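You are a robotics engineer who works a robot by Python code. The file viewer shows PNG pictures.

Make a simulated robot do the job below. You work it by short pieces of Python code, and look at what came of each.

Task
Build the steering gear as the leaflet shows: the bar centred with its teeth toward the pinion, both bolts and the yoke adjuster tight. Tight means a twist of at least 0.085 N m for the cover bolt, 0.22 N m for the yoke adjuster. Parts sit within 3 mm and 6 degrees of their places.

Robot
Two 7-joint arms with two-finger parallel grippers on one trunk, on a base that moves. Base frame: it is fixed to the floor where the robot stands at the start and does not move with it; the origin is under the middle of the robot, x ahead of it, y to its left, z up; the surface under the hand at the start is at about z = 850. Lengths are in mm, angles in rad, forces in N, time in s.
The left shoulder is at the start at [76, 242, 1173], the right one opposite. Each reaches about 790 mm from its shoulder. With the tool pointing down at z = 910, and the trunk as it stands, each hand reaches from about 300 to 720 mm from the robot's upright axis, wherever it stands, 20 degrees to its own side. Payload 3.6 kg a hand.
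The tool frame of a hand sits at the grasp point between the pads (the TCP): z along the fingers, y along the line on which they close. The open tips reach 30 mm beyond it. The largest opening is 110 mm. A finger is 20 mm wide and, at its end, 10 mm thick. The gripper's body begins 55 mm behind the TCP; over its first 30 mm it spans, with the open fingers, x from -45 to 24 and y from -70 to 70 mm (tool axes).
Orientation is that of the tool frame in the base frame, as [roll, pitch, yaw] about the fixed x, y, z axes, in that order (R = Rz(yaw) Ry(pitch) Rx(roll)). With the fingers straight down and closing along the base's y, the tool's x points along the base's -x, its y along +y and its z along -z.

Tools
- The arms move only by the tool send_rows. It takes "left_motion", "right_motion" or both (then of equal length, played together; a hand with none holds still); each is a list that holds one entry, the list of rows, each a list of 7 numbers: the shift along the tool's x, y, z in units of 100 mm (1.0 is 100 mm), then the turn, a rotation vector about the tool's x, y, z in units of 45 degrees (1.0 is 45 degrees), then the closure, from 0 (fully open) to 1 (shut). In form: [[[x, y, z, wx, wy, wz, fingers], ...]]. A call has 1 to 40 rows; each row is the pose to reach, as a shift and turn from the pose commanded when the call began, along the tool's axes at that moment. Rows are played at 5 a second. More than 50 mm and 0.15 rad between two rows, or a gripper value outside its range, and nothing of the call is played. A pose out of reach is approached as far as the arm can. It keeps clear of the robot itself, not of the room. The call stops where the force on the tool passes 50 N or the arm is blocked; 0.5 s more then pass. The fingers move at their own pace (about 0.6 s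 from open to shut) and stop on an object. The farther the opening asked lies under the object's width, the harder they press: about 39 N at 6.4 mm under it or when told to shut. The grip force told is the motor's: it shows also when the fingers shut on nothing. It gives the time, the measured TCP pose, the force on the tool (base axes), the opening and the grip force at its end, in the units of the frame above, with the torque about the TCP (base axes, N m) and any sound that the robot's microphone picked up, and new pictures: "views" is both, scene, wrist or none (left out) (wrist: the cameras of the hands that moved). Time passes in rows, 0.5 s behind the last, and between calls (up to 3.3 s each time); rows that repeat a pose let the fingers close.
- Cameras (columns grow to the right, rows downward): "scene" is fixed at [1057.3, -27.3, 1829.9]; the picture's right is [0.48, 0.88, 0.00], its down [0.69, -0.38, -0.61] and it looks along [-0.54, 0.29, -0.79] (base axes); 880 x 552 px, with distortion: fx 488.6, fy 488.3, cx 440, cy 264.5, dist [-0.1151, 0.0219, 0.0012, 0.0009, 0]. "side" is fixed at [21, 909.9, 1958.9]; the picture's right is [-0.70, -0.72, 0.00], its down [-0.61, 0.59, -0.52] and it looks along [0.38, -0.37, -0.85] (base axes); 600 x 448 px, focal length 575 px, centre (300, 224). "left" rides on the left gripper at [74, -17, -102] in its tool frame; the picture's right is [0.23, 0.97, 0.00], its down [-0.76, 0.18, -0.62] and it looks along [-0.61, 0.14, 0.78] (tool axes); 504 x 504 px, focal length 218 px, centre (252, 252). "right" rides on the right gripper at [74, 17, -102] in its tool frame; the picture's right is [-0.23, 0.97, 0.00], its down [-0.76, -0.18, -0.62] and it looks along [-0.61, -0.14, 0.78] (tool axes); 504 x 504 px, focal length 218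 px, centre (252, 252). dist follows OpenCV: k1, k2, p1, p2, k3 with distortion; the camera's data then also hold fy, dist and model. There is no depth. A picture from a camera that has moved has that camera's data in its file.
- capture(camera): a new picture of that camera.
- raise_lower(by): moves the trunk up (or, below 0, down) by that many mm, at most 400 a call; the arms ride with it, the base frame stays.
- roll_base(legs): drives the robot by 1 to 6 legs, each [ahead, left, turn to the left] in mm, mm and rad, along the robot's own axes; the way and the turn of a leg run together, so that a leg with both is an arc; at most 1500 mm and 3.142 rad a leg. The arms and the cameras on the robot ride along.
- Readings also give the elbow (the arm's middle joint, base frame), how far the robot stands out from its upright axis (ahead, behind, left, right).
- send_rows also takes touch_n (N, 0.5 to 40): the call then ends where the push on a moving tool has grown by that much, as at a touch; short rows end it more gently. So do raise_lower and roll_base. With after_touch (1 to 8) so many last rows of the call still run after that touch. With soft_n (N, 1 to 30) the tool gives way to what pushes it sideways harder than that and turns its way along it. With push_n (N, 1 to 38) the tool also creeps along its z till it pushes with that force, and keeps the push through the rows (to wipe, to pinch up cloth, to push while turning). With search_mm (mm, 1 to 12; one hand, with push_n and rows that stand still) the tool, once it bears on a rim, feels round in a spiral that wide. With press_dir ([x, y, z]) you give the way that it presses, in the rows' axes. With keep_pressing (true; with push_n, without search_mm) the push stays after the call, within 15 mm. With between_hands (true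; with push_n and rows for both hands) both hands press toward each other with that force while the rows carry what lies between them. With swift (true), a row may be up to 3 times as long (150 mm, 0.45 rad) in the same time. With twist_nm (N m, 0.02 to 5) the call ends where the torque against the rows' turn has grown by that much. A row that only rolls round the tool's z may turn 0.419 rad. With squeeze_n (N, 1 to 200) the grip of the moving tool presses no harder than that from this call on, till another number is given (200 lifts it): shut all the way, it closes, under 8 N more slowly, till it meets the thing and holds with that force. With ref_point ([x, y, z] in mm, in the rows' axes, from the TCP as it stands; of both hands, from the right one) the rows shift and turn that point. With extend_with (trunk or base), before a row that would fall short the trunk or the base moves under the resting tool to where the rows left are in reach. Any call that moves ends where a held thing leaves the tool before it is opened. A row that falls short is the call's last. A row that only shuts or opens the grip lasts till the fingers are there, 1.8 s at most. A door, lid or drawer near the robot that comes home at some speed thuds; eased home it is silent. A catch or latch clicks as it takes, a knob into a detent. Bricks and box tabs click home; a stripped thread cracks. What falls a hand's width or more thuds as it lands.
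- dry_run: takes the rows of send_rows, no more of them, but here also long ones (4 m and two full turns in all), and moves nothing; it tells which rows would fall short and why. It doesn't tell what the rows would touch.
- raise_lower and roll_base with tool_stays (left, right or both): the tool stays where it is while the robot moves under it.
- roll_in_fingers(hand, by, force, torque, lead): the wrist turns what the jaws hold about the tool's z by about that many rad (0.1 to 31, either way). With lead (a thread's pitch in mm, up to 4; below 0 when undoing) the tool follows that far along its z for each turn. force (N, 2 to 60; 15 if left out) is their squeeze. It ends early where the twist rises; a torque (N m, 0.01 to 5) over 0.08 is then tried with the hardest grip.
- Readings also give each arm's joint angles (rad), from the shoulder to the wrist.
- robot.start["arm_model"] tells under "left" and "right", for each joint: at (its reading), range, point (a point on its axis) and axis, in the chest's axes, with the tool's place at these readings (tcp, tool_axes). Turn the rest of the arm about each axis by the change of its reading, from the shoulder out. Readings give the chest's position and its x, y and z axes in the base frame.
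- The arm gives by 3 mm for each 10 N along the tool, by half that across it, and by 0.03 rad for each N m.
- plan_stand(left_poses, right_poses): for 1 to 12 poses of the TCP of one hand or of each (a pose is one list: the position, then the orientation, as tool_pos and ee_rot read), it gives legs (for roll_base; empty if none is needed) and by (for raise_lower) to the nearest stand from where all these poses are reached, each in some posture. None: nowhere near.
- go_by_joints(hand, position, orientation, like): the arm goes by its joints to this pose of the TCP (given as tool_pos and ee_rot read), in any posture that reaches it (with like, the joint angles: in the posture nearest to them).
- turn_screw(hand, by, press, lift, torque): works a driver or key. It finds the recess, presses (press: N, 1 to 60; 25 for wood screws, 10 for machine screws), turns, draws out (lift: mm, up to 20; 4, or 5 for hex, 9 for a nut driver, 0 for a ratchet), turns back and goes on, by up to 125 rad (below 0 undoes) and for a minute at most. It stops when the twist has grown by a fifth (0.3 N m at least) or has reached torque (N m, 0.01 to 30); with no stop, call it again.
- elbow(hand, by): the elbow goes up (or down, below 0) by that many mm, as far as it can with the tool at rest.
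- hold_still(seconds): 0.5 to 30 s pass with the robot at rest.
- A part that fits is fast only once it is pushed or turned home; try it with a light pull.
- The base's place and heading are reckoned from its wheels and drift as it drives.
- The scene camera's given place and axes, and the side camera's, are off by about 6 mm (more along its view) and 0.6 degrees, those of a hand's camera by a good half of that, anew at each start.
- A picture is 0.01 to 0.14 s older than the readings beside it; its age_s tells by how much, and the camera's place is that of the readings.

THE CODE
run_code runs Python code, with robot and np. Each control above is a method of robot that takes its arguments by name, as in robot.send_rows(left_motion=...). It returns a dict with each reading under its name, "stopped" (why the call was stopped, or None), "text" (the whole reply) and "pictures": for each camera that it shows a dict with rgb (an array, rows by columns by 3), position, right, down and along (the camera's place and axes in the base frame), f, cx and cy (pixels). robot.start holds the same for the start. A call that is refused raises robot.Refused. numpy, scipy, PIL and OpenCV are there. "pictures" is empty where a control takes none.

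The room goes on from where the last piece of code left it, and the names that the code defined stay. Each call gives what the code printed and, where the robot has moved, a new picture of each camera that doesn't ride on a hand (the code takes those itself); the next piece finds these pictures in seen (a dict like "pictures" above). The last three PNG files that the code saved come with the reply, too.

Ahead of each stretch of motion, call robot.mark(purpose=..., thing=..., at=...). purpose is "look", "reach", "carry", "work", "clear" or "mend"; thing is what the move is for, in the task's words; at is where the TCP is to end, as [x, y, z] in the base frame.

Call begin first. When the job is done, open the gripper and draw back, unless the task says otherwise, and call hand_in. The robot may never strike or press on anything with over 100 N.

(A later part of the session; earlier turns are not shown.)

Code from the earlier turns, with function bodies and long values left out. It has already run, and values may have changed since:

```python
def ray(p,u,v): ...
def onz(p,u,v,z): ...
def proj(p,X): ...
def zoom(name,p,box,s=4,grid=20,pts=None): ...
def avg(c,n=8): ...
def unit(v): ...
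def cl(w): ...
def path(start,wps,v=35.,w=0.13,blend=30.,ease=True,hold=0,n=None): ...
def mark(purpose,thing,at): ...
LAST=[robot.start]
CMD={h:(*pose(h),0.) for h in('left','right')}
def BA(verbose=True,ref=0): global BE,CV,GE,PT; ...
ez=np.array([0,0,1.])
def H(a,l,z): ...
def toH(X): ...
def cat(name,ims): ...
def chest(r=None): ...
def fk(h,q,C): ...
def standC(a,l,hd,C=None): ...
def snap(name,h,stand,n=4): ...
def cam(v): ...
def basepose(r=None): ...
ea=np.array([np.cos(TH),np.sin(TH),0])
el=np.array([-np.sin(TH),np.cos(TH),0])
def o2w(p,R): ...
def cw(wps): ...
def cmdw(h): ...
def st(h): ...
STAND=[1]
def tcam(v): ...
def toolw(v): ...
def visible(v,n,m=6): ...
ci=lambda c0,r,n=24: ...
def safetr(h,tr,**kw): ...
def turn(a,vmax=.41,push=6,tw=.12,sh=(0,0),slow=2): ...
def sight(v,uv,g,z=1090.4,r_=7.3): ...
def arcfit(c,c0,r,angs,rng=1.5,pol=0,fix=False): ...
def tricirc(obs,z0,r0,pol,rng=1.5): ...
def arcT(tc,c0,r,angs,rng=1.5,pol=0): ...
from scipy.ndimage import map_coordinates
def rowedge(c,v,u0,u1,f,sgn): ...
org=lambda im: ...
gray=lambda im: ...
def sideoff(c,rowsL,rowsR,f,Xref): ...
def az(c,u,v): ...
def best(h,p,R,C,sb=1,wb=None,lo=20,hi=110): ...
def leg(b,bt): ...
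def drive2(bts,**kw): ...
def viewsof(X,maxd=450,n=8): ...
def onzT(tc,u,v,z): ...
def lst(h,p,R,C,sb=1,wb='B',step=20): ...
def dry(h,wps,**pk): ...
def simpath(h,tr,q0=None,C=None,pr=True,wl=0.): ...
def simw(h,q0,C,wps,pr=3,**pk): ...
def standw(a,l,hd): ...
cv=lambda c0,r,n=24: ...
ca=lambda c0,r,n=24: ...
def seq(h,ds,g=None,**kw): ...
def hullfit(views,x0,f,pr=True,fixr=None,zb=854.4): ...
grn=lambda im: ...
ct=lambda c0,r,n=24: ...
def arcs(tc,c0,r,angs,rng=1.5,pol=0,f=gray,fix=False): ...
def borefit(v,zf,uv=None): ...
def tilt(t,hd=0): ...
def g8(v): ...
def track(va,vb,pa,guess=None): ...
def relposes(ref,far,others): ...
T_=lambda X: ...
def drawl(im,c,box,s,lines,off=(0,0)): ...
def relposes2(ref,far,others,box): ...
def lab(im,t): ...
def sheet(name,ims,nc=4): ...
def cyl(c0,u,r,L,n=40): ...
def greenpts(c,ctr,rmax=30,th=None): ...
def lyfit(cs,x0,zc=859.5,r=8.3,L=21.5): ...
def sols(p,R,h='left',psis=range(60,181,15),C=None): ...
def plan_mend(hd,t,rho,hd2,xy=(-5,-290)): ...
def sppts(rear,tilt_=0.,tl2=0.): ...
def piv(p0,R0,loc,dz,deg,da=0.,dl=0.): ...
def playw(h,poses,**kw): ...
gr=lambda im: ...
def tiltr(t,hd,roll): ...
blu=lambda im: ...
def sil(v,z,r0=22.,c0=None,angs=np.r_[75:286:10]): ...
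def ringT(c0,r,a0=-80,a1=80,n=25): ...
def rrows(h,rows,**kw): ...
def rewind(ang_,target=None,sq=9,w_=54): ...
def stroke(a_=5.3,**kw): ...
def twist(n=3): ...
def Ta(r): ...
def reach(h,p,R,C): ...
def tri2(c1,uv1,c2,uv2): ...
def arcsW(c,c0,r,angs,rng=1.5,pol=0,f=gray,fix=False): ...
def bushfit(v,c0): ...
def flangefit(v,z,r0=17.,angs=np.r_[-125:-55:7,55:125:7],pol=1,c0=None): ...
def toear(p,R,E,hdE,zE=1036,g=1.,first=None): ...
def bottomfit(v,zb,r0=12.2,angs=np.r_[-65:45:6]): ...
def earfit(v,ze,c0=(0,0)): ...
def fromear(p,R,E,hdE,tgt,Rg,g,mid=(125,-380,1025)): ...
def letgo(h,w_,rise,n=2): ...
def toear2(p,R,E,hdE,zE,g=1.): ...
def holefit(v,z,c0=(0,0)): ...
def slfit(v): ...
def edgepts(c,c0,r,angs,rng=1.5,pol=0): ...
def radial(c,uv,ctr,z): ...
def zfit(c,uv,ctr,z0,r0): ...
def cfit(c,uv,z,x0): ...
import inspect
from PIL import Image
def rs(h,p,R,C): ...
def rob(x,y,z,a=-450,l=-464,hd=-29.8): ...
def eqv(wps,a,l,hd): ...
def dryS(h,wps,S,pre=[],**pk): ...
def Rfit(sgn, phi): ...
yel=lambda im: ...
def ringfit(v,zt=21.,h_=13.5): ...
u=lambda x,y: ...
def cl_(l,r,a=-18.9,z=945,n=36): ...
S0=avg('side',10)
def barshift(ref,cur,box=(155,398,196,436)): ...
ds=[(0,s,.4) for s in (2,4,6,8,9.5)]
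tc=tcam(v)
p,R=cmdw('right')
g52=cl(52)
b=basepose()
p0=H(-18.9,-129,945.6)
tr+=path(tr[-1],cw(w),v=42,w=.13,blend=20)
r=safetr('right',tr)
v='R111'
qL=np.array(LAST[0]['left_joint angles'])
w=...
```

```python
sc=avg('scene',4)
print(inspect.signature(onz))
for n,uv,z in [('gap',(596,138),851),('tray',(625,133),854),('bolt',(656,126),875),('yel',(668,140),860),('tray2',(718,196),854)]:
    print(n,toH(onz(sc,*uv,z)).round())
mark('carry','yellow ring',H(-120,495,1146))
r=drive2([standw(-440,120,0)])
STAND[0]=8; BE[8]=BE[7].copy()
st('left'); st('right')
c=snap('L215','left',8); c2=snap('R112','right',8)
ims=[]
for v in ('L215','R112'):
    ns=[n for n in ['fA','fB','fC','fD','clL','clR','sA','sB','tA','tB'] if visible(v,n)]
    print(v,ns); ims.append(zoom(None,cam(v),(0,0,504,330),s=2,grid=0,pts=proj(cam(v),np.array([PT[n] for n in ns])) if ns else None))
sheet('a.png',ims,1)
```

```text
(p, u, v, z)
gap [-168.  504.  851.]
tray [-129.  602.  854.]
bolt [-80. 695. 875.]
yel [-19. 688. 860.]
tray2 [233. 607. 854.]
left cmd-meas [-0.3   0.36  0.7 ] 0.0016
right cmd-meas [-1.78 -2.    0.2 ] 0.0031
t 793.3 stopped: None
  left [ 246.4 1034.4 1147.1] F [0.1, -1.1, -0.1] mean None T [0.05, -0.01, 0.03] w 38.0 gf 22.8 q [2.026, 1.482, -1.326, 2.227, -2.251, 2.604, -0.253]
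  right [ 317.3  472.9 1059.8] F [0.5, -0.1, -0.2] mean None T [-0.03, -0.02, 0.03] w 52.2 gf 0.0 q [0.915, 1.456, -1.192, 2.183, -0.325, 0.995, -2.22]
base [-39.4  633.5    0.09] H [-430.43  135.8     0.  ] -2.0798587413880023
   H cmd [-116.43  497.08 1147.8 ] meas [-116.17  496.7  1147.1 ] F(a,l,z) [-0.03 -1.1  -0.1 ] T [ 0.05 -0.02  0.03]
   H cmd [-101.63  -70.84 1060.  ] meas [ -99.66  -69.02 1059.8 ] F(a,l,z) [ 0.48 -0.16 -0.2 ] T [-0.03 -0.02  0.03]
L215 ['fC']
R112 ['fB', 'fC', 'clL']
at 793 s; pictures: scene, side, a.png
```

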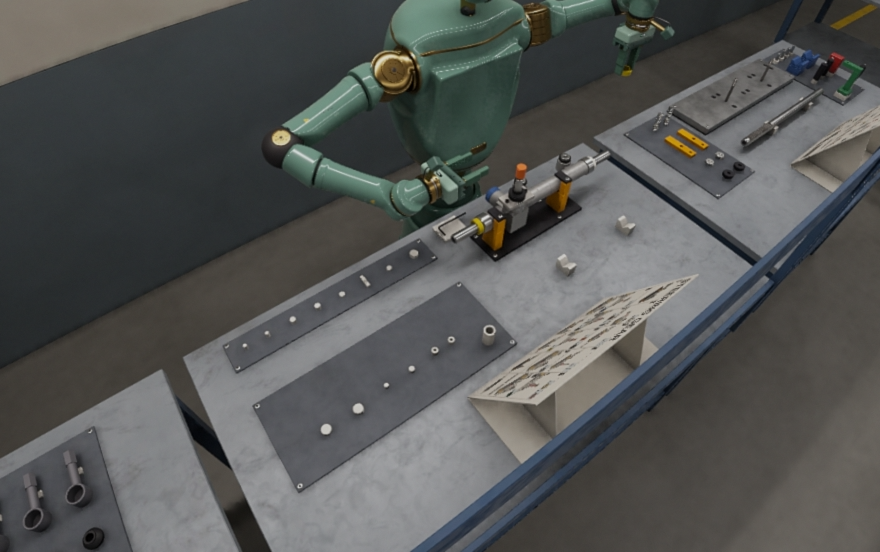

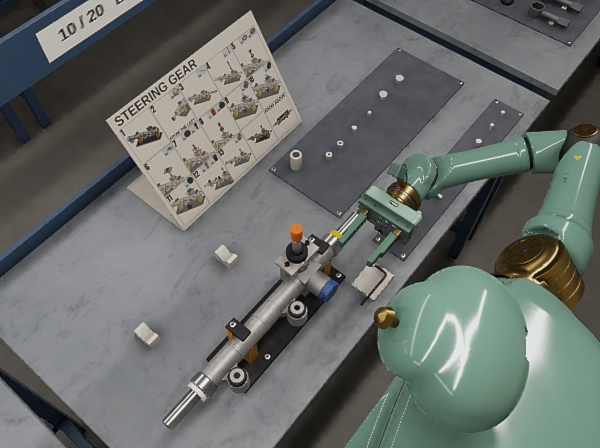

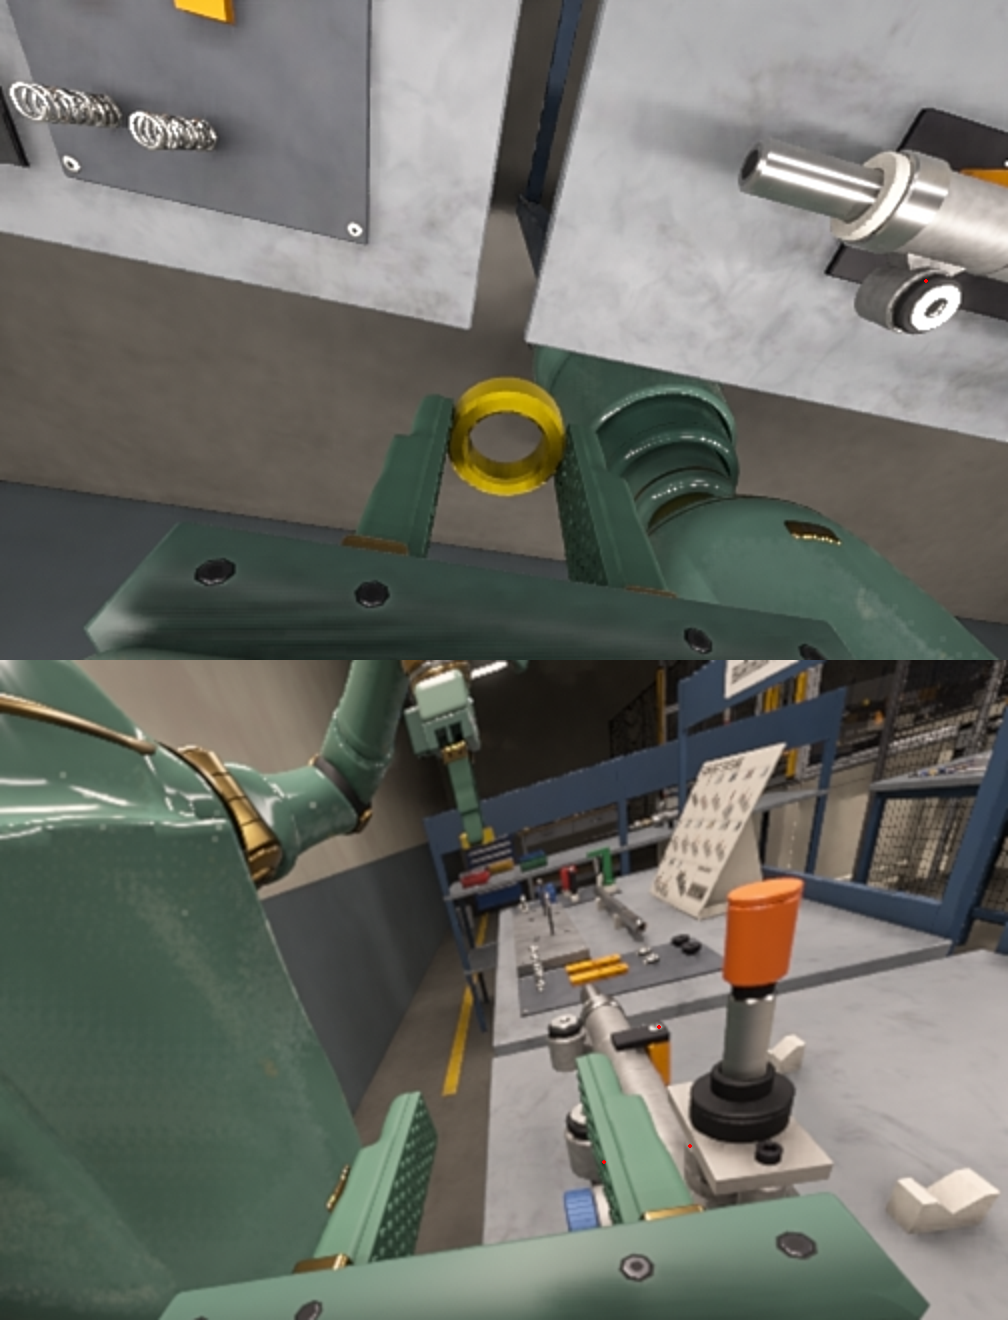

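```python
c=cam('L215'); c2=cam('R112')
pts=np.r_[proj(c,cl_(373.8,10)),proj(c,cl_(303.5,21)),proj(c,cl_(295,23.5)),proj(c,ci(H(-60.4,238.3,973),12.4))]
cat('a.png',[zoom(None,c,(360,55,500,175),s=8,grid=0,pts=pts),zoom(None,c2,(250,130,320,200),s=10,grid=10)])
for n,b_,t_ in (('s1',u(203,135),u(146,130)),('s2',u(107,111),u(27,101))):
    B=onz(c,*b_,855); o_,d_=ray(c,*t_); s=((B-o_)[:2]@d_[:2])/(d_[:2]@d_[:2]); print(n,toH(B).round(),'top',toH(o_+s*d_).round())
```

```text
s1 [-71. 716. 855.] top [-70. 716. 917.]
s2 [-70. 776. 855.] top [-70. 776. 918.]
at 793 s; pictures: a.png
```

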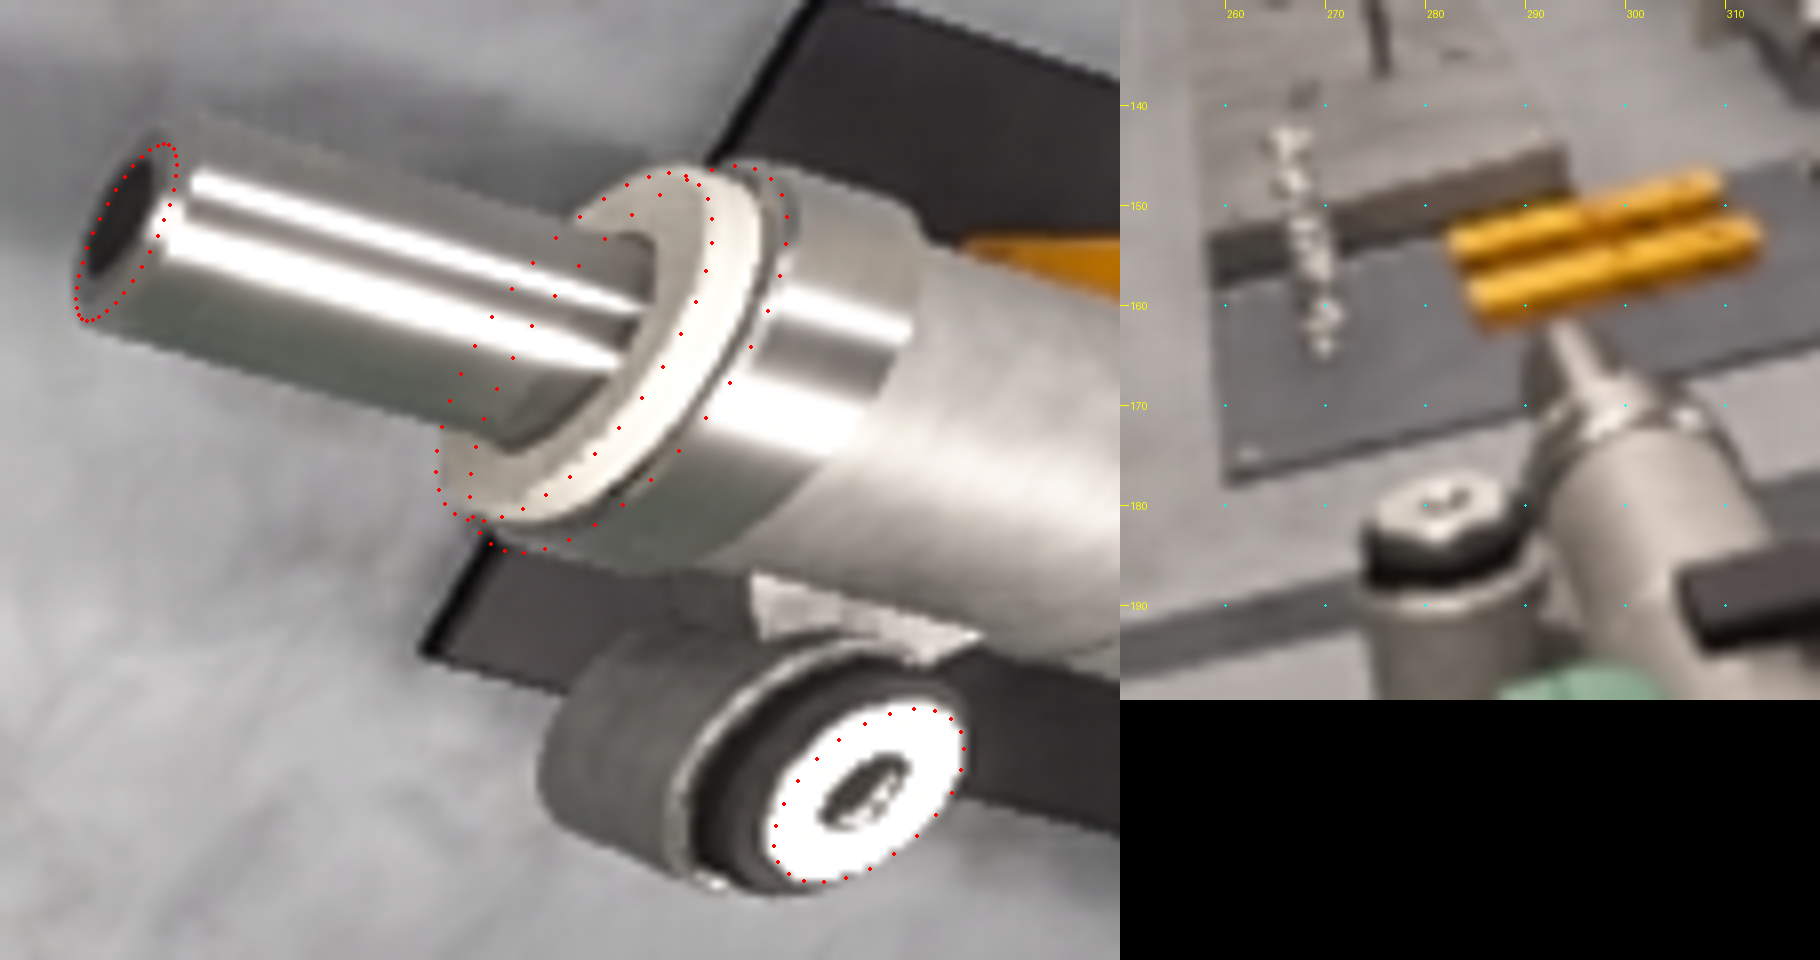

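```python
Rf=Rfit(-1,12); C0=chest(); qL=np.array(LAST[0]['left_joint angles'])
w=[(H(-28,438,995),Rf,1.),(H(-18.9,424,945),Rf,1.)]
tr=path(CMD['left'],cw(w),v=42,w=.13,blend=30); qs=simpath('left',tr,qL,C0,pr=False)
sp=np.array([-70,716,918.]); dm=[]
for q_ in qs:
    ps=fk('left',q_,C0)[2]; E_,W_=toH(ps[3]),toH(ps[5]); dm.append(min(np.linalg.norm(E_*(1-s)+W_*s-sp) for s in np.linspace(0,1,21)))
print(np.round(dm))
mark('carry','yellow ring',H(-18.9,338,945))
r=safetr('left',tr)
v='L216'; c=snap(v,'left',8); pt,Rr=toolw(v); print(toH(pt),Rr[:,2]@ea,Rr[:,2]@ez)
print(ringfit(v,21.1))
ns=[n for n in ['fB','fC','clL'] if visible(v,n)]
pts=np.r_[proj(cam(v),cl_(373.8,10)),proj(cam(v),cl_(303.5,21)),proj(cam(v),cl_(303.5,12.6)),proj(cam(v),np.array([PT[n] for n in ns]))]
cat('a.png',[zoom(None,cam(v),(190,120,300,255),s=8,grid=0,pts=pts),zoom(None,cam(v),(190,120,300,255),s=8,grid=0)])
```

```text
[369. 372. 375. 375. 370. 360. 346. 326. 302. 276. 248. 221. 195. 171. 151. 136. 127. 121. 120.]
t 797.5 stopped: None
  left [351.9 971.7 942.8] F [-0.1, 0.3, -0.2] mean None T [0.0, -0.02, -0.01] w 38.0 gf 23.4 q [1.457, 1.187, -2.072, 1.433, -0.293, 1.63, -2.616]
   H cmd [-18.9 424.  945. ] meas [-17.2  424.13 942.8 ] F(a,l,z) [-0.06  0.31 -0.2 ] T [-0.   -0.02 -0.01]
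[-18.39 422.81 944.58] 0.004026960623396133 0.000563208772423784
(array([ 0.4 ,  0.05, 21.1 ]), array([ 0.25,  0.51, 21.1 ]), array([-1.  ,  0.38, 34.6 ]))
at 798 s; pictures: scene, side, a.png
```

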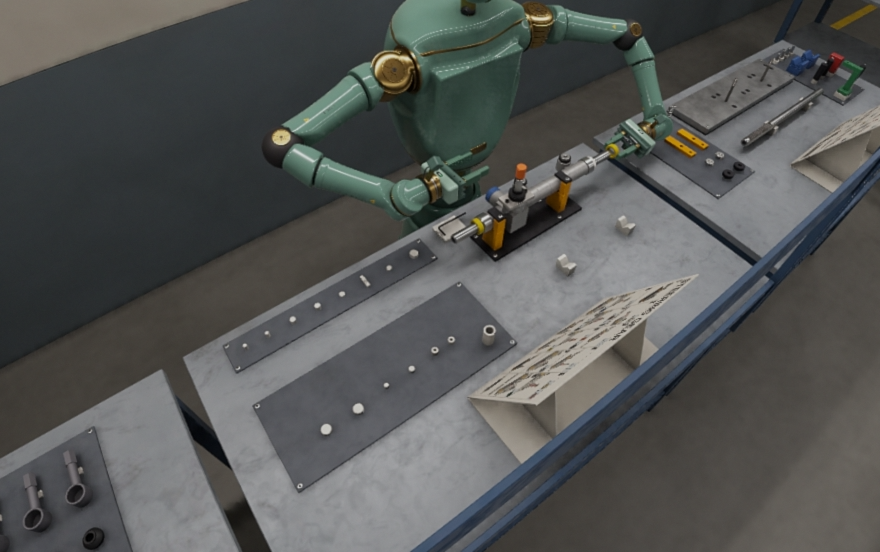

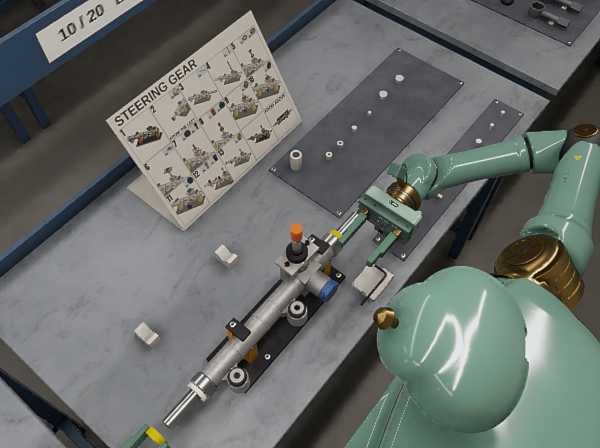

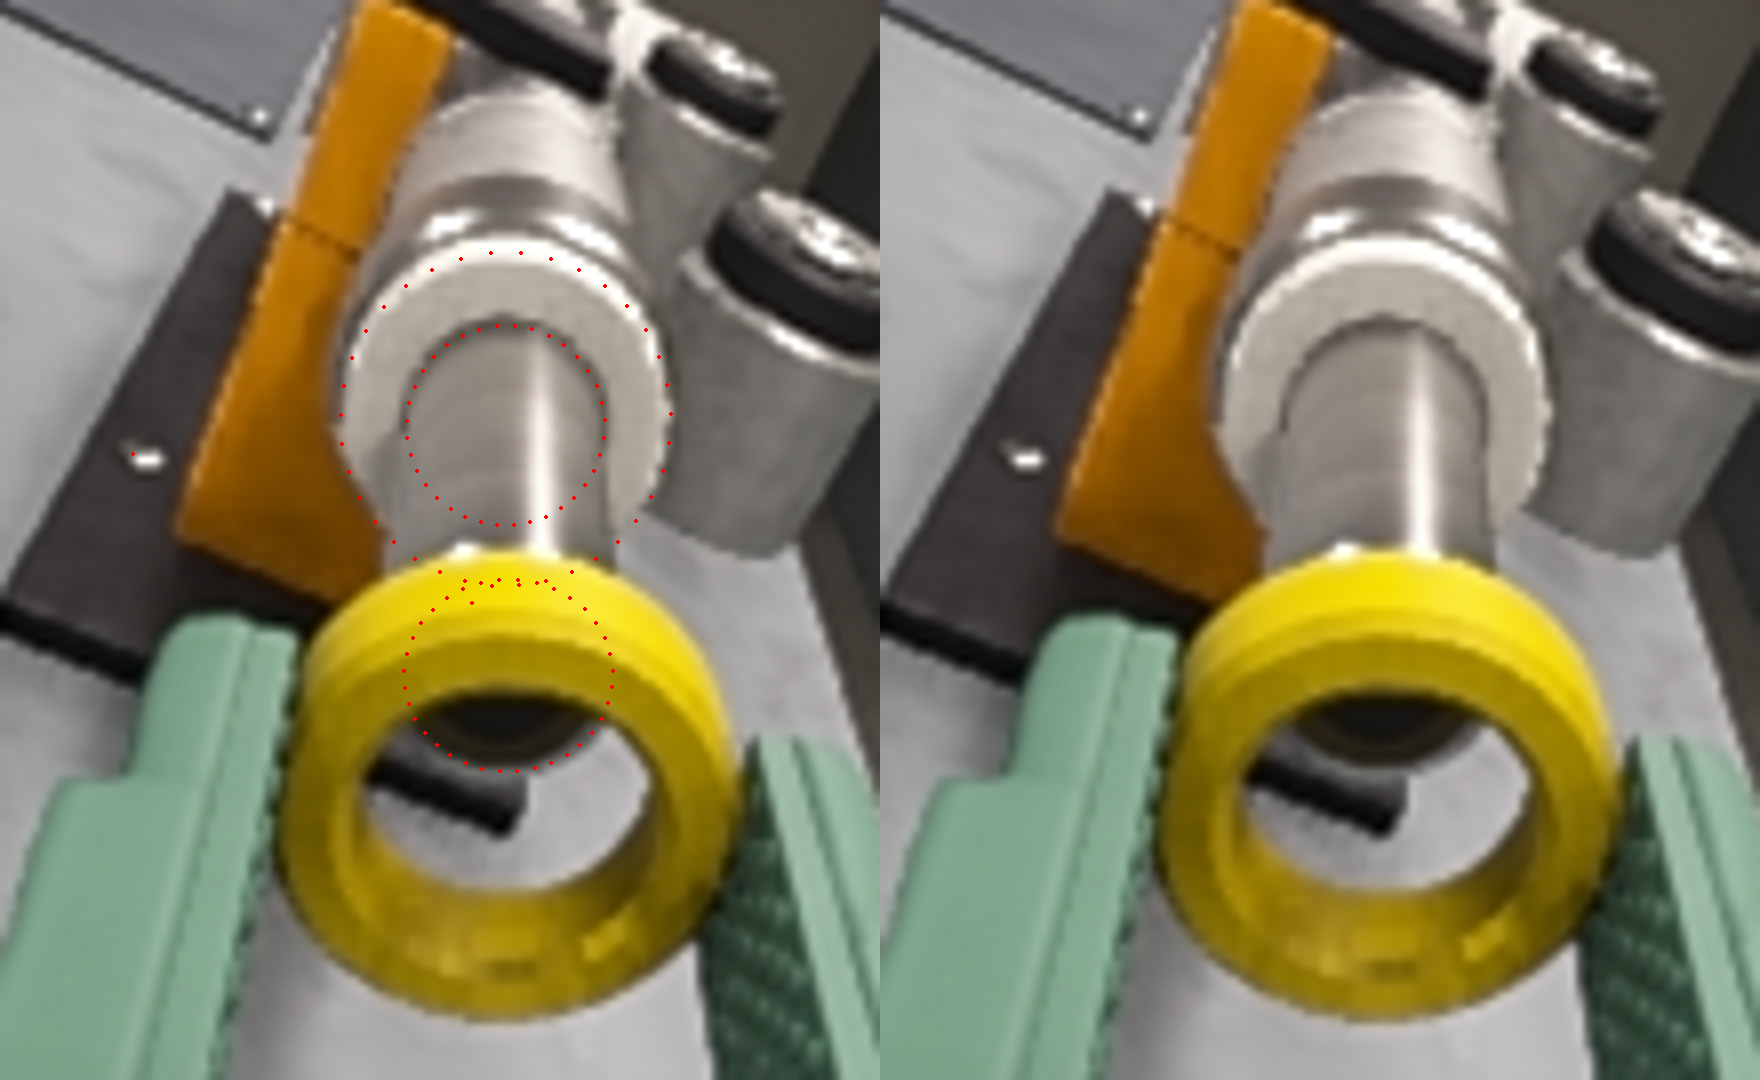

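```python
tc=tcam(v); S1=avg('side',10)
e0=Rr.T@(H(-18.9,373.8,945)-pt); f0=Rr.T@(H(-18.9,303.5,945)-pt); print(e0,f0)
print('end r10',arcs(tc,e0,10.,np.r_[135:226:6],1.2,1,fix=True))
print('hole',arcs(tc,e0,6.5,np.r_[120:241:8],1.2,1))
print('flange',arcs(tc,f0+[0,0,2],21.3,np.r_[-125:126:8],1.5,-1))
print('bore',arcs(tc,f0,13.3,np.r_[-80:81:8],1.2,1))
print(cmdw('left')[1].T@ea,cmdw('left')[1].T@ez)
```

```text
[ 0.23  0.77 49.01] [  0.14   1.04 119.31]
end r10 (array([ 0.33, -0.02, 49.01]), np.float64(10.0), np.float64(0.41))
hole (array([-0.38,  0.06, 49.01]), np.float64(6.51), np.float64(0.51))
flange (array([  1.11,   0.83, 121.31]), np.float64(21.19), np.float64(0.5))
bore (array([  0.59,   0.88, 119.31]), np.float64(13.32), np.float64(0.15))
[ 0.21 -0.98 -0.  ] [0.98 0.21 0.  ]
at 798 s; pictures: none, as the robot has not moved
```

```python
ds=[(.9*min(1,s/10),-s,-1.0*min(1,s/10)) for s in (4,8,12,15,18,21,24,28,33)]
r=seq('left',ds,touch_n=3); print([l for l in r['text'].split('\n') if 'heard' in l])
print('bar shift (right end hidden? left end)',barshift(S0,avg('side',6),box=(176,398,196,412)))
v='L217'; c=snap(v,'left',8); print(ringfit(v,21.1))
tc=tcam(v); pt,Rr=toolw(v); f0=Rr.T@(H(-18.9,303.5,945)-pt); print(f0,'bore',arcs(tc,f0,13.3,np.r_[-70:71:8],1.5,1,fix=True))
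zoom('a.png',cam(v),(190,120,315,275),s=7,grid=0)
```

```text
t 799.7 stopped: None
  left [354.4 938.4 943.8] F [0.7, 0.9, 2.0] mean None T [-0.03, 0.0, 0.05] w 38.0 gf 23.1 q [1.445, 1.171, -2.049, 1.52, -0.232, 1.494, -2.569]
   H cmd [-18. 391. 944.] meas [-17.91 390.74 943.8 ] F(a,l,z) [0.8  0.81 2.  ] T [-0.03  0.    0.05]
[]
bar shift (right end hidden? left end) (np.float64(-0.0), np.float64(0.0053))
(array([ 0.39, -0.  , 21.1 ]), array([ 0.42,  0.35, 21.1 ]), array([-0.99,  0.42, 34.6 ]))
[ 0.91  0.89 87.97] bore (array([ 0.47,  0.79, 87.97]), np.float64(13.3), np.float64(0.14))
at 800 s; pictures: scene, side, a.png
```

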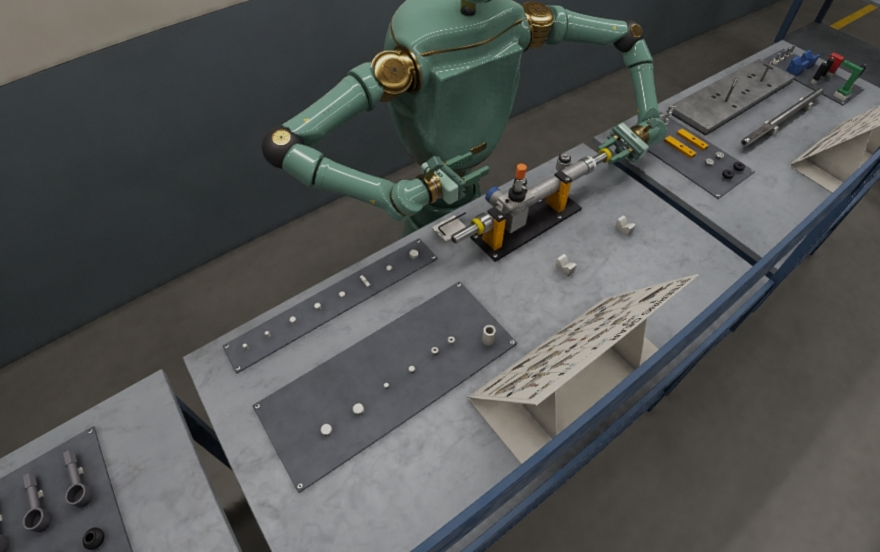

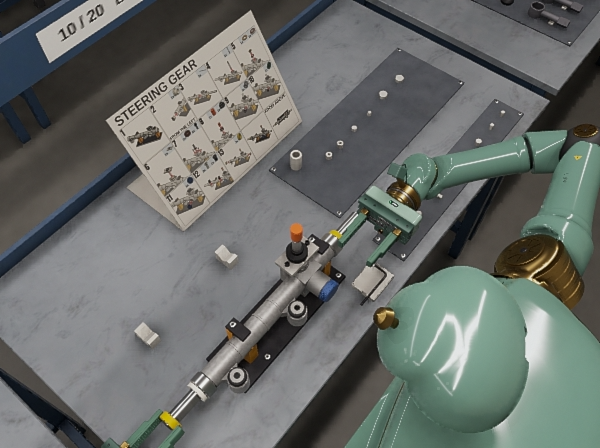

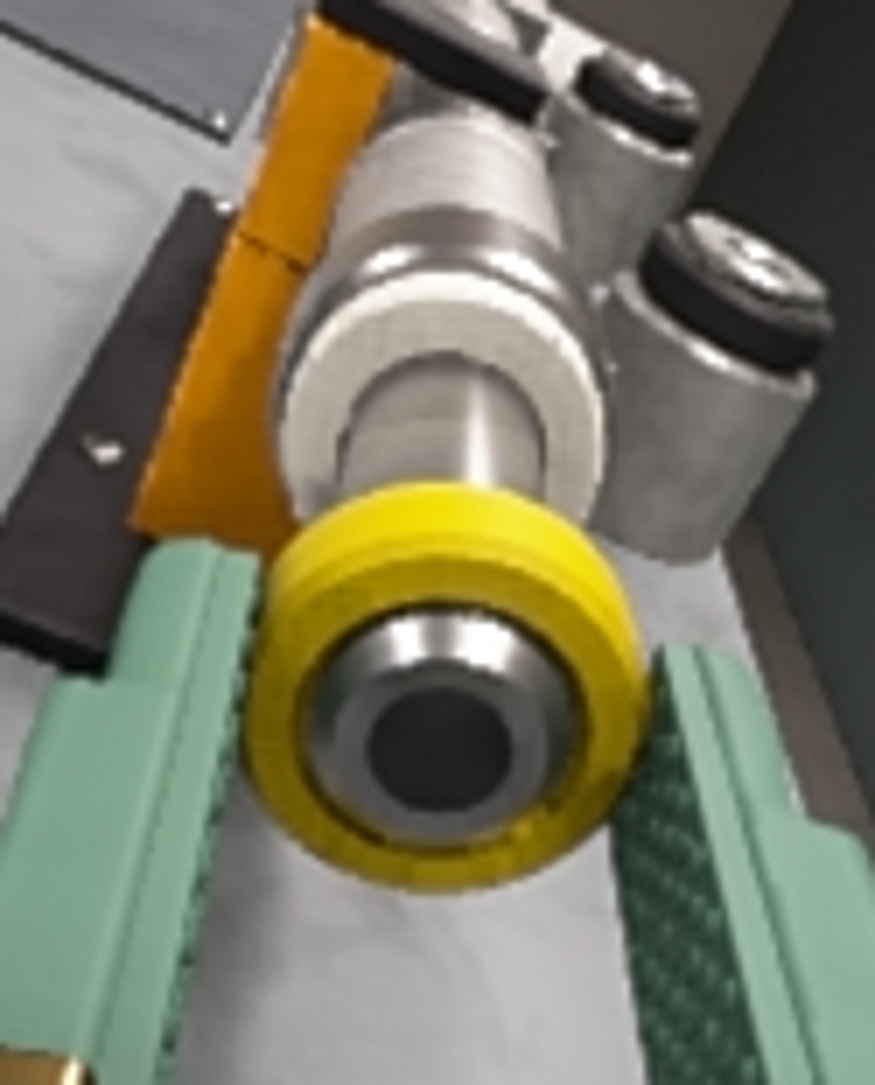

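```python
SC1=avg('scene',10)
mark('work','yellow ring',H(-18,337.5,944.5))
ds=[(0,-s,.6*min(1,s/8)) for s in (4,8,12,16,20,24,28,32,36,40,44,47,50,52,53.5,55,56.5)]
r=seq('left',ds,touch_n=4.5); print([l for l in r['text'].split('\n') if 'heard' in l])
def barshiftR(ref,cur,box=(446,230,466,248)):
    a=gray(ref['rgb'].astype(float)); b=gray(cur['rgb'].astype(float))
    d=proj(ref,H(-18.9,-173,945))-proj(ref,H(-18.9,-174,945))
    yy,xx=np.mgrid[box[1]:box[3],box[0]:box[2]]; out=[]; m=(yy>=233)|(xx>=456)
    ss=np.arange(-12,12.01,.1); A=a[yy,xx][m]; A=(A-A.mean())/A.std()
    for s in ss:
        B=map_coordinates(b,[yy+d[1]*s,xx+d[0]*s],order=3)[m]; B=(B-B.mean())/B.std(); out.append(np.mean((A-B)**2))
    return round(ss[np.argmin(out)],2),round(min(out),4)
print('bar shift',barshiftR(SC1,avg('scene',10)))
v='L218'; c=snap(v,'left',8)
cat('a.png',[zoom(None,cam(v),(170,120,340,330),s=5,grid=0),zoom(None,avg('side',6),(140,360,240,448),s=9,grid=0)])
```

```text
t 803.4 stopped: None
  left [359.9 885.3 944.7] F [-1.2, 4.4, -1.0] mean None T [-0.03, -0.03, -0.05] w 38.0 gf 22.6 q [1.422, 1.119, -2.005, 1.639, -0.14, 1.281, -2.506]
   H cmd [-18.  334.5 944.6] meas [-17.55 337.36 944.7 ] F(a,l,z) [-0.66  4.51 -1.  ] T [-0.03 -0.03 -0.05]
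[]
bar shift (np.float64(-0.2), np.float64(0.017))
at 803 s; pictures: scene, side, a.png
```

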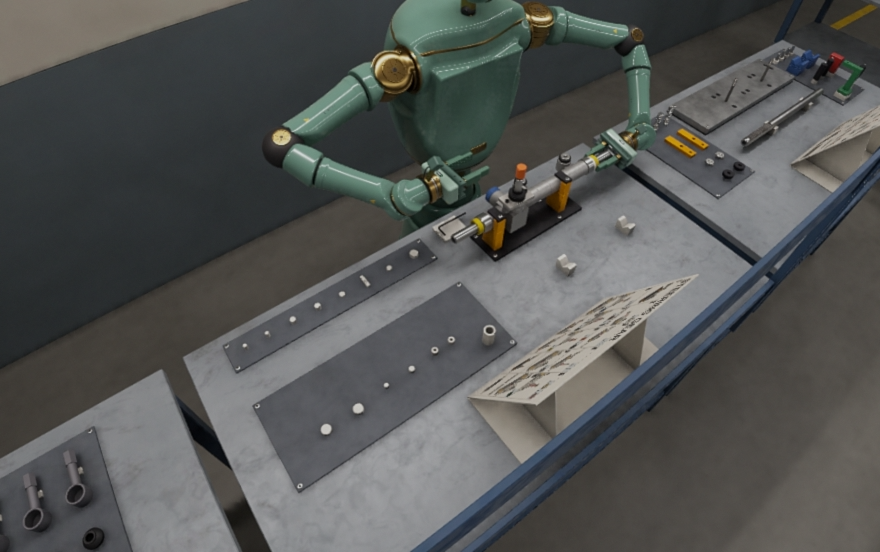

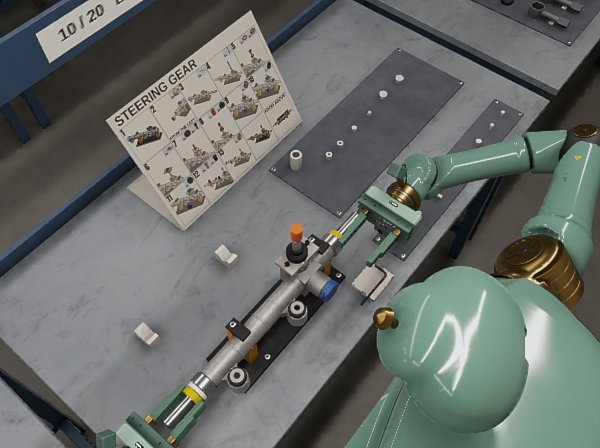

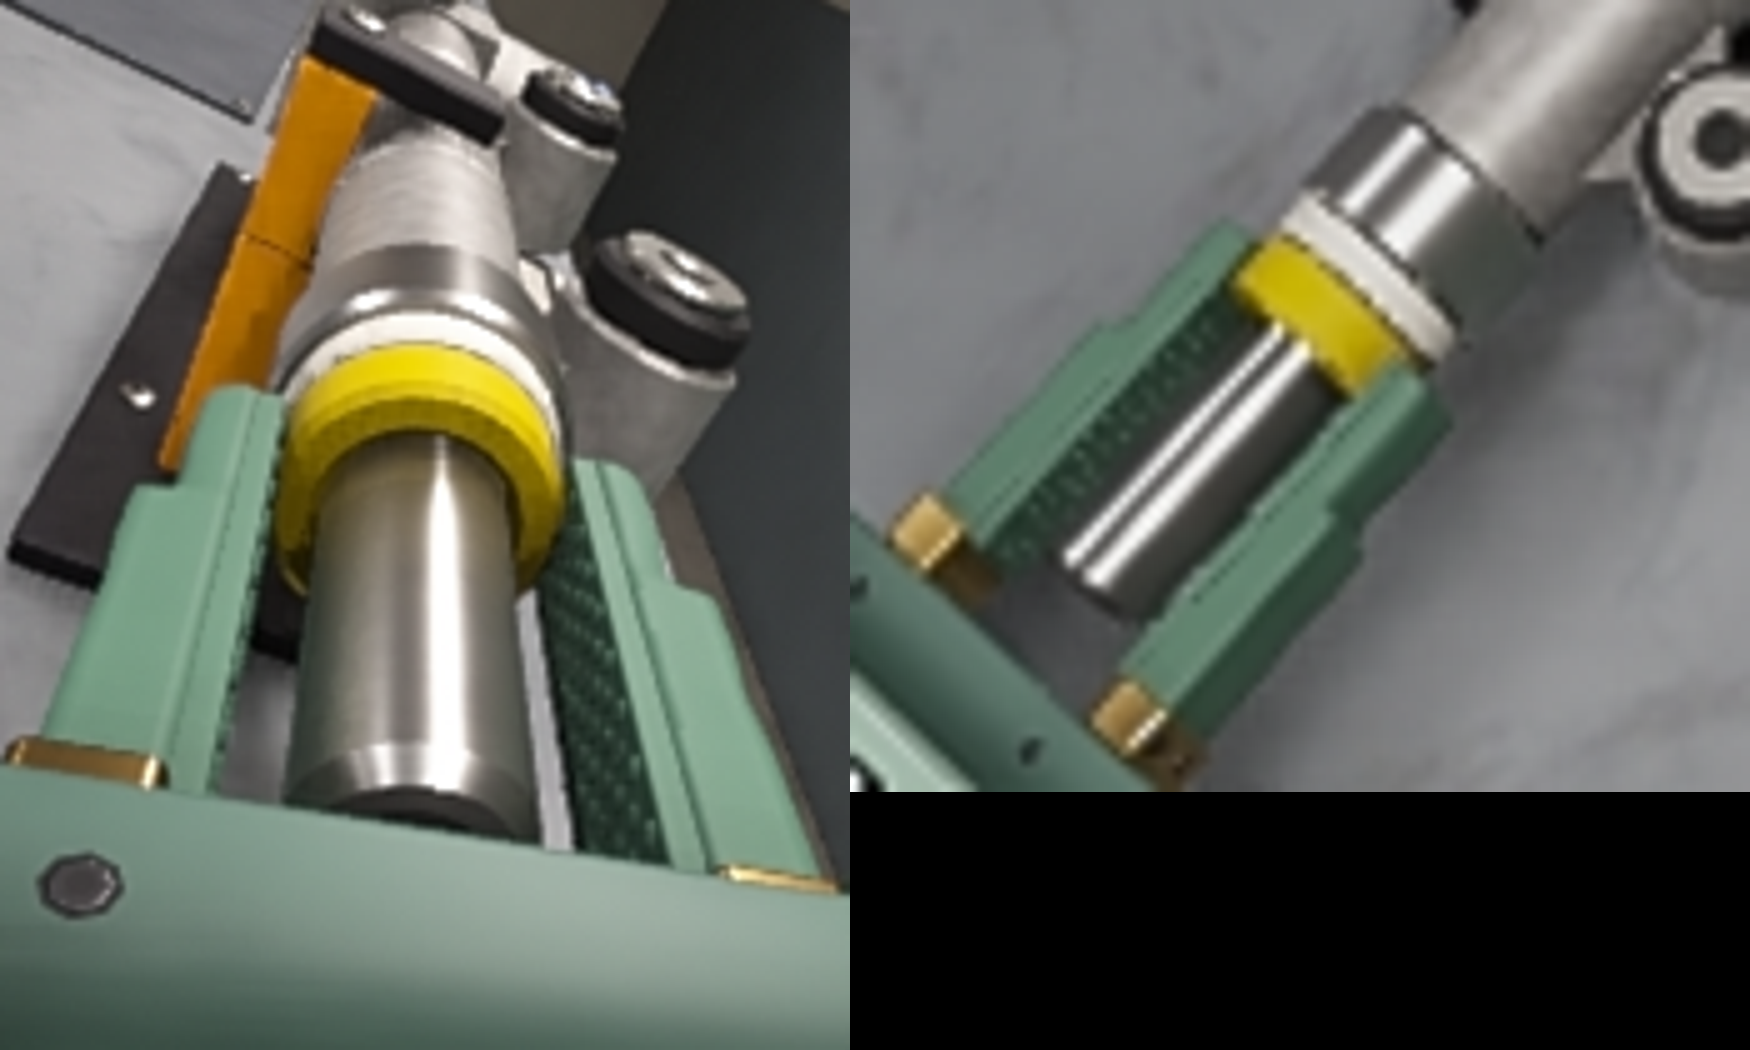

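```python
ds=[(0,-s,-.1) for s in (1.5,3,4.5,6,7)]
r=seq('left',ds,touch_n=18); print([l for l in r['text'].split('\n') if 'heard' in l])
print('bar shift',barshiftR(SC1,avg('scene',10)))
v='L219'; c=snap(v,'left',8)
cat('a.png',[zoom(None,cam(v),(170,120,340,330),s=5,grid=0),zoom(None,avg('side',6),(140,360,240,448),s=9,grid=0)])
```

```text
t 804.6 stopped: None
  left [360.  884.9 944.4] F [-1.0, 15.6, 2.5] mean None T [-0.13, 0.03, -0.2] w 38.0 gf 23.5 q [1.417, 1.115, -2.0, 1.637, -0.136, 1.279, -2.505]
   H cmd [-17.9  329.97 944.08] meas [-17.49 336.95 944.4 ] F(a,l,z) [ 0.89 15.61  2.5 ] T [-0.13  0.05 -0.2 ]
[]
bar shift (np.float64(-0.2), np.float64(0.0219))
at 805 s; pictures: scene, side, a.png
```

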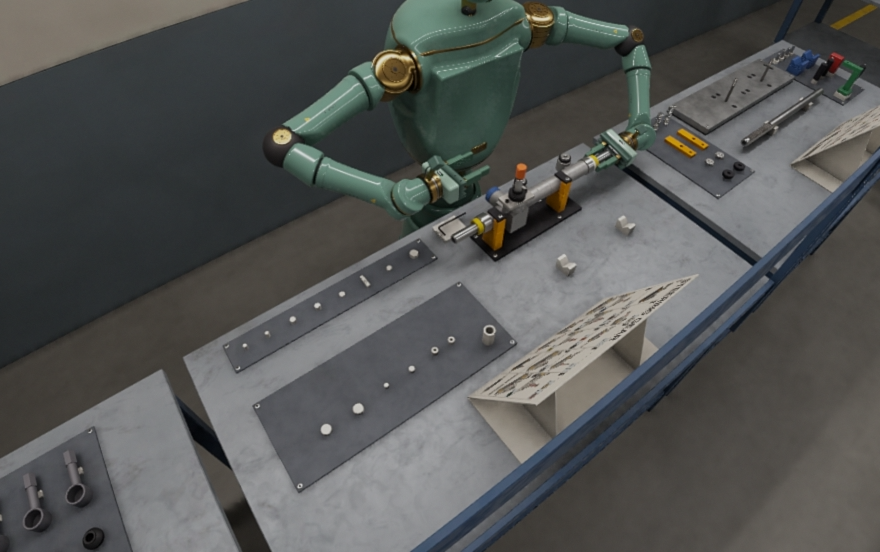

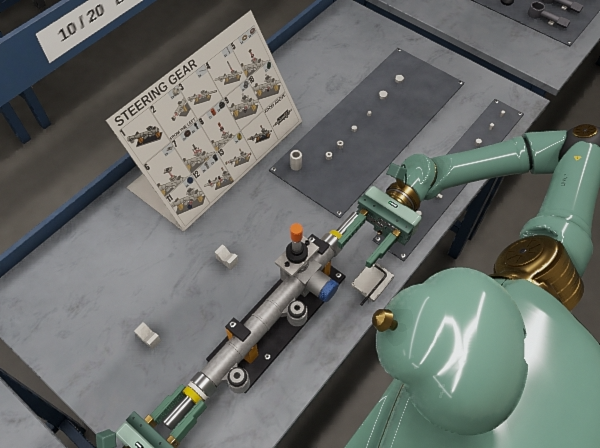

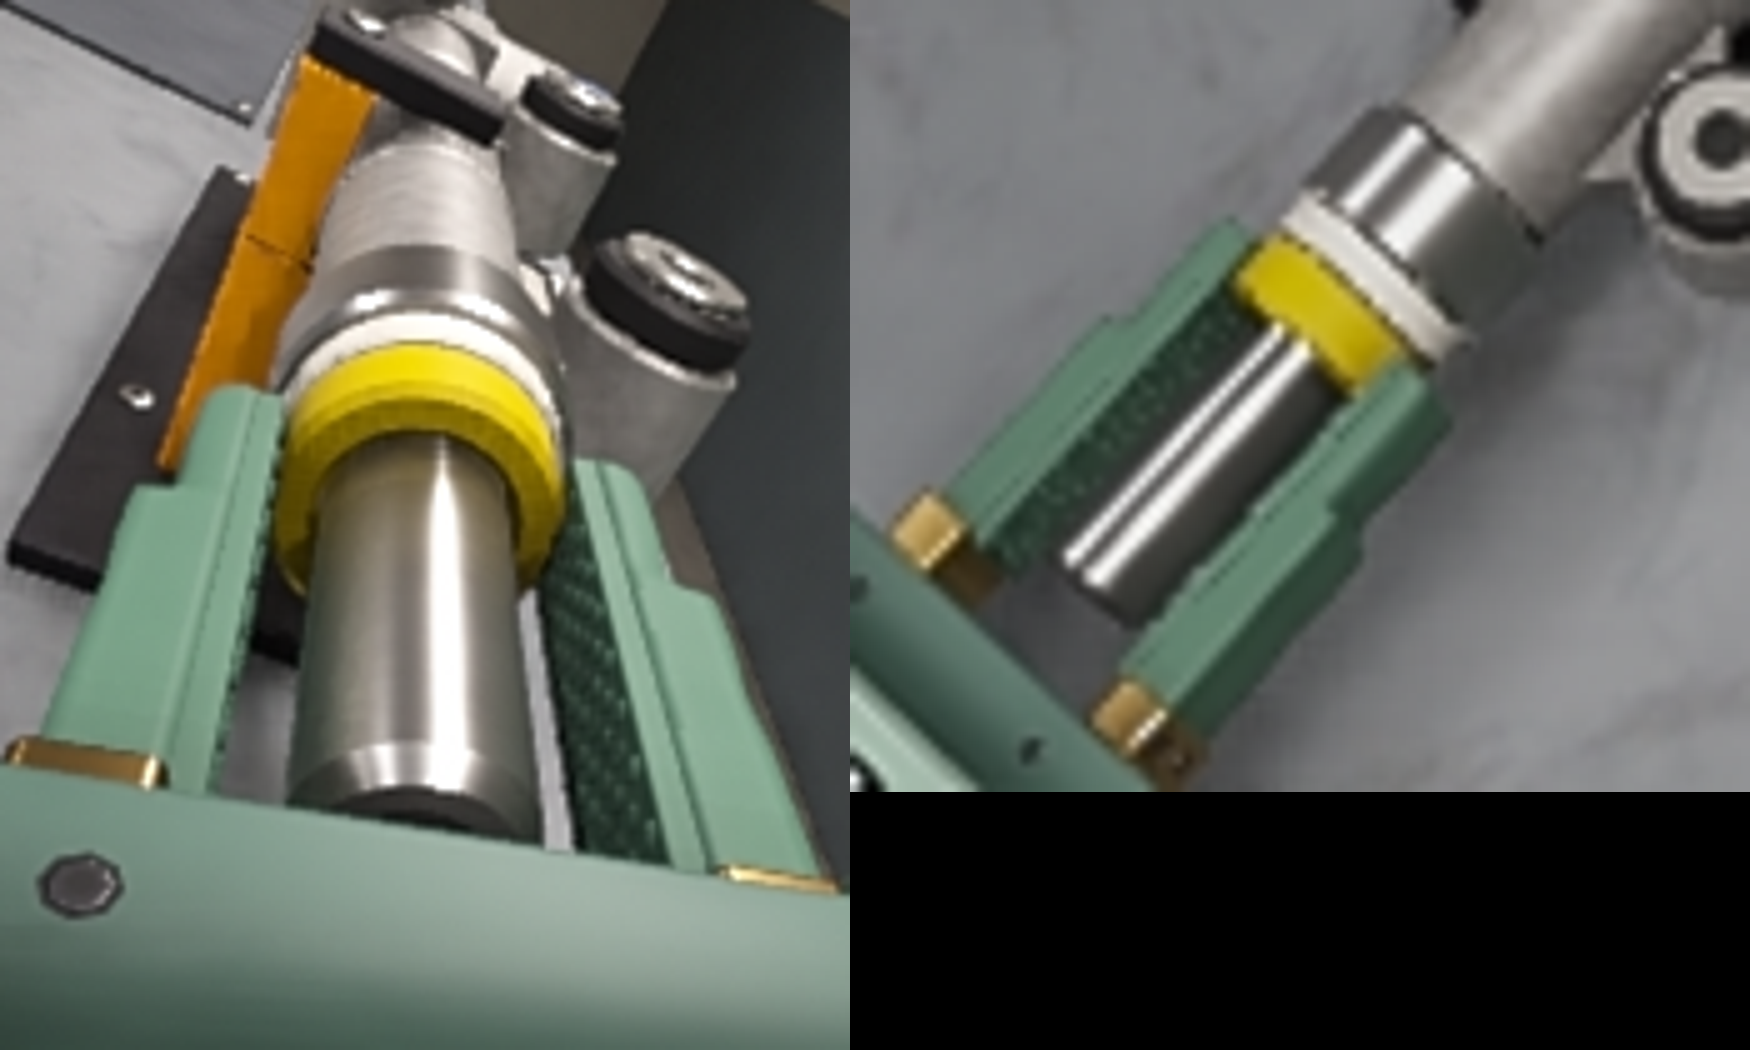

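```python
c=cam('L212')
P0=H(287,0,851); up=unit(H(436,0,1124)-P0)
ls=np.arange(-215,-350,-.1); ss=np.arange(75,25,-.1)
G=P0[None,None]+ls[None,:,None]*el+ss[:,None,None]*up
uv=proj(c,G.reshape(-1,3)).reshape(len(ss),len(ls),2)
im=np.stack([map_coordinates(c['rgb'][...,k].astype(float),[uv[...,1],uv[...,0]],order=3,cval=0) for k in range(3)],-1).clip(0,255).astype(np.uint8)
print(uv[0,0],uv[-1,-1])
for n,p_ in (('Lend',(135+82/7,133/7)),('Rend',(135+1287/7,180/7))):
    o_,d_=ray(c,*p_); nrm=np.cross(up,el); s=((P0-o_)@nrm)/(d_@nrm); X=o_+s*d_; print(n,toH(X),(X-P0)@up)
Image.fromarray(im).save('a.png')
```

```text
[-142.38  -96.87] [300.8   51.64]
Lend [ 306.73 -278.82  887.14] 41.1757592323015
Rend [ 306.65 -354.15  887.  ] 41.01130643818036
at 805 s; pictures: a.png
```

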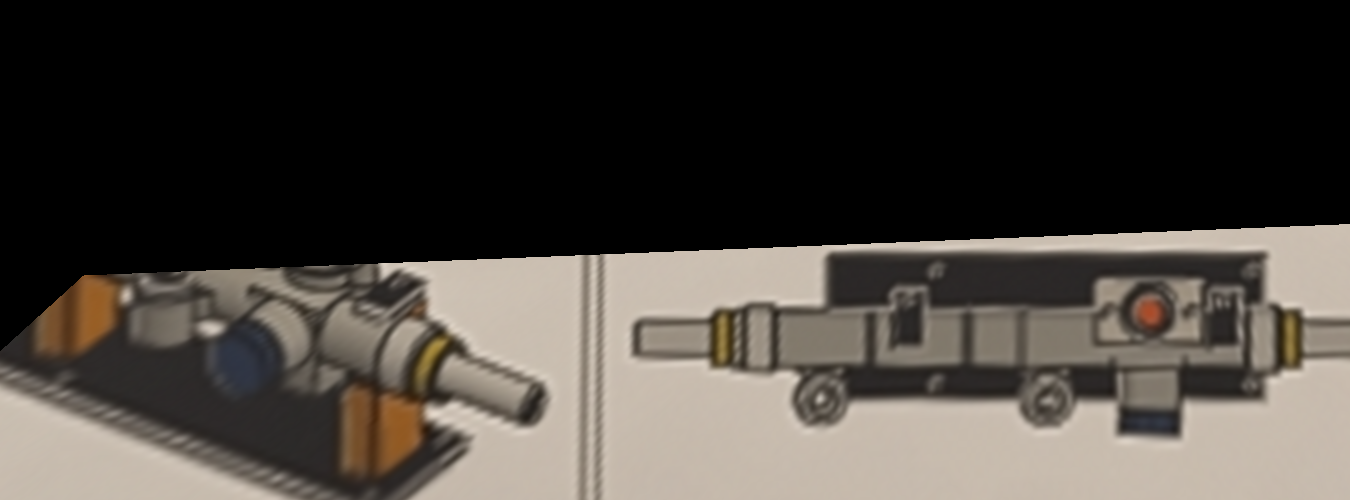

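```python
ls=np.arange(-274,-359,-.05); ss=np.arange(52,29,-.05)
G=P0[None,None]+ls[None,:,None]*el+ss[:,None,None]*up
uv=proj(c,G.reshape(-1,3)).reshape(len(ss),len(ls),2)
im=np.stack([map_coordinates(c['rgb'][...,k].astype(float),[uv[...,1],uv[...,0]],order=3,cval=0) for k in range(3)],-1).clip(0,255)
Image.fromarray(im.astype(np.uint8)).save('a.png')
row=im[int((52-41.1)/.05)-15:int((52-41.1)/.05)+15].mean(0); g=row.mean(1); y=yel(row)
from scipy.signal import find_peaks
pk,_=find_peaks(-g,prominence=8); print('dark lines',pk)
for a_,b_ in ((200,330),(1380,1540)):
    w_=np.clip(y[a_:b_]-y[a_:b_].max()*.6,0,None); print('ring centre',(w_*np.arange(a_,b_)).sum()/w_.sum())
o=(im[...,0]-im[...,1]); m=np.clip(o-o.max()*.6,0,None); print('cap',(m.sum(0)*np.arange(m.shape[1])).sum()/m.sum())
```

```text
dark lines [  19   93  248  280  307  369  561  650  754  861 1011 1112 1281 1314 1380 1415 1595 1678]
ring centre 264.0391502231611
ring centre 1400.436575850075
cap 1119.0332452603627
at 805 s; pictures: a.png
```

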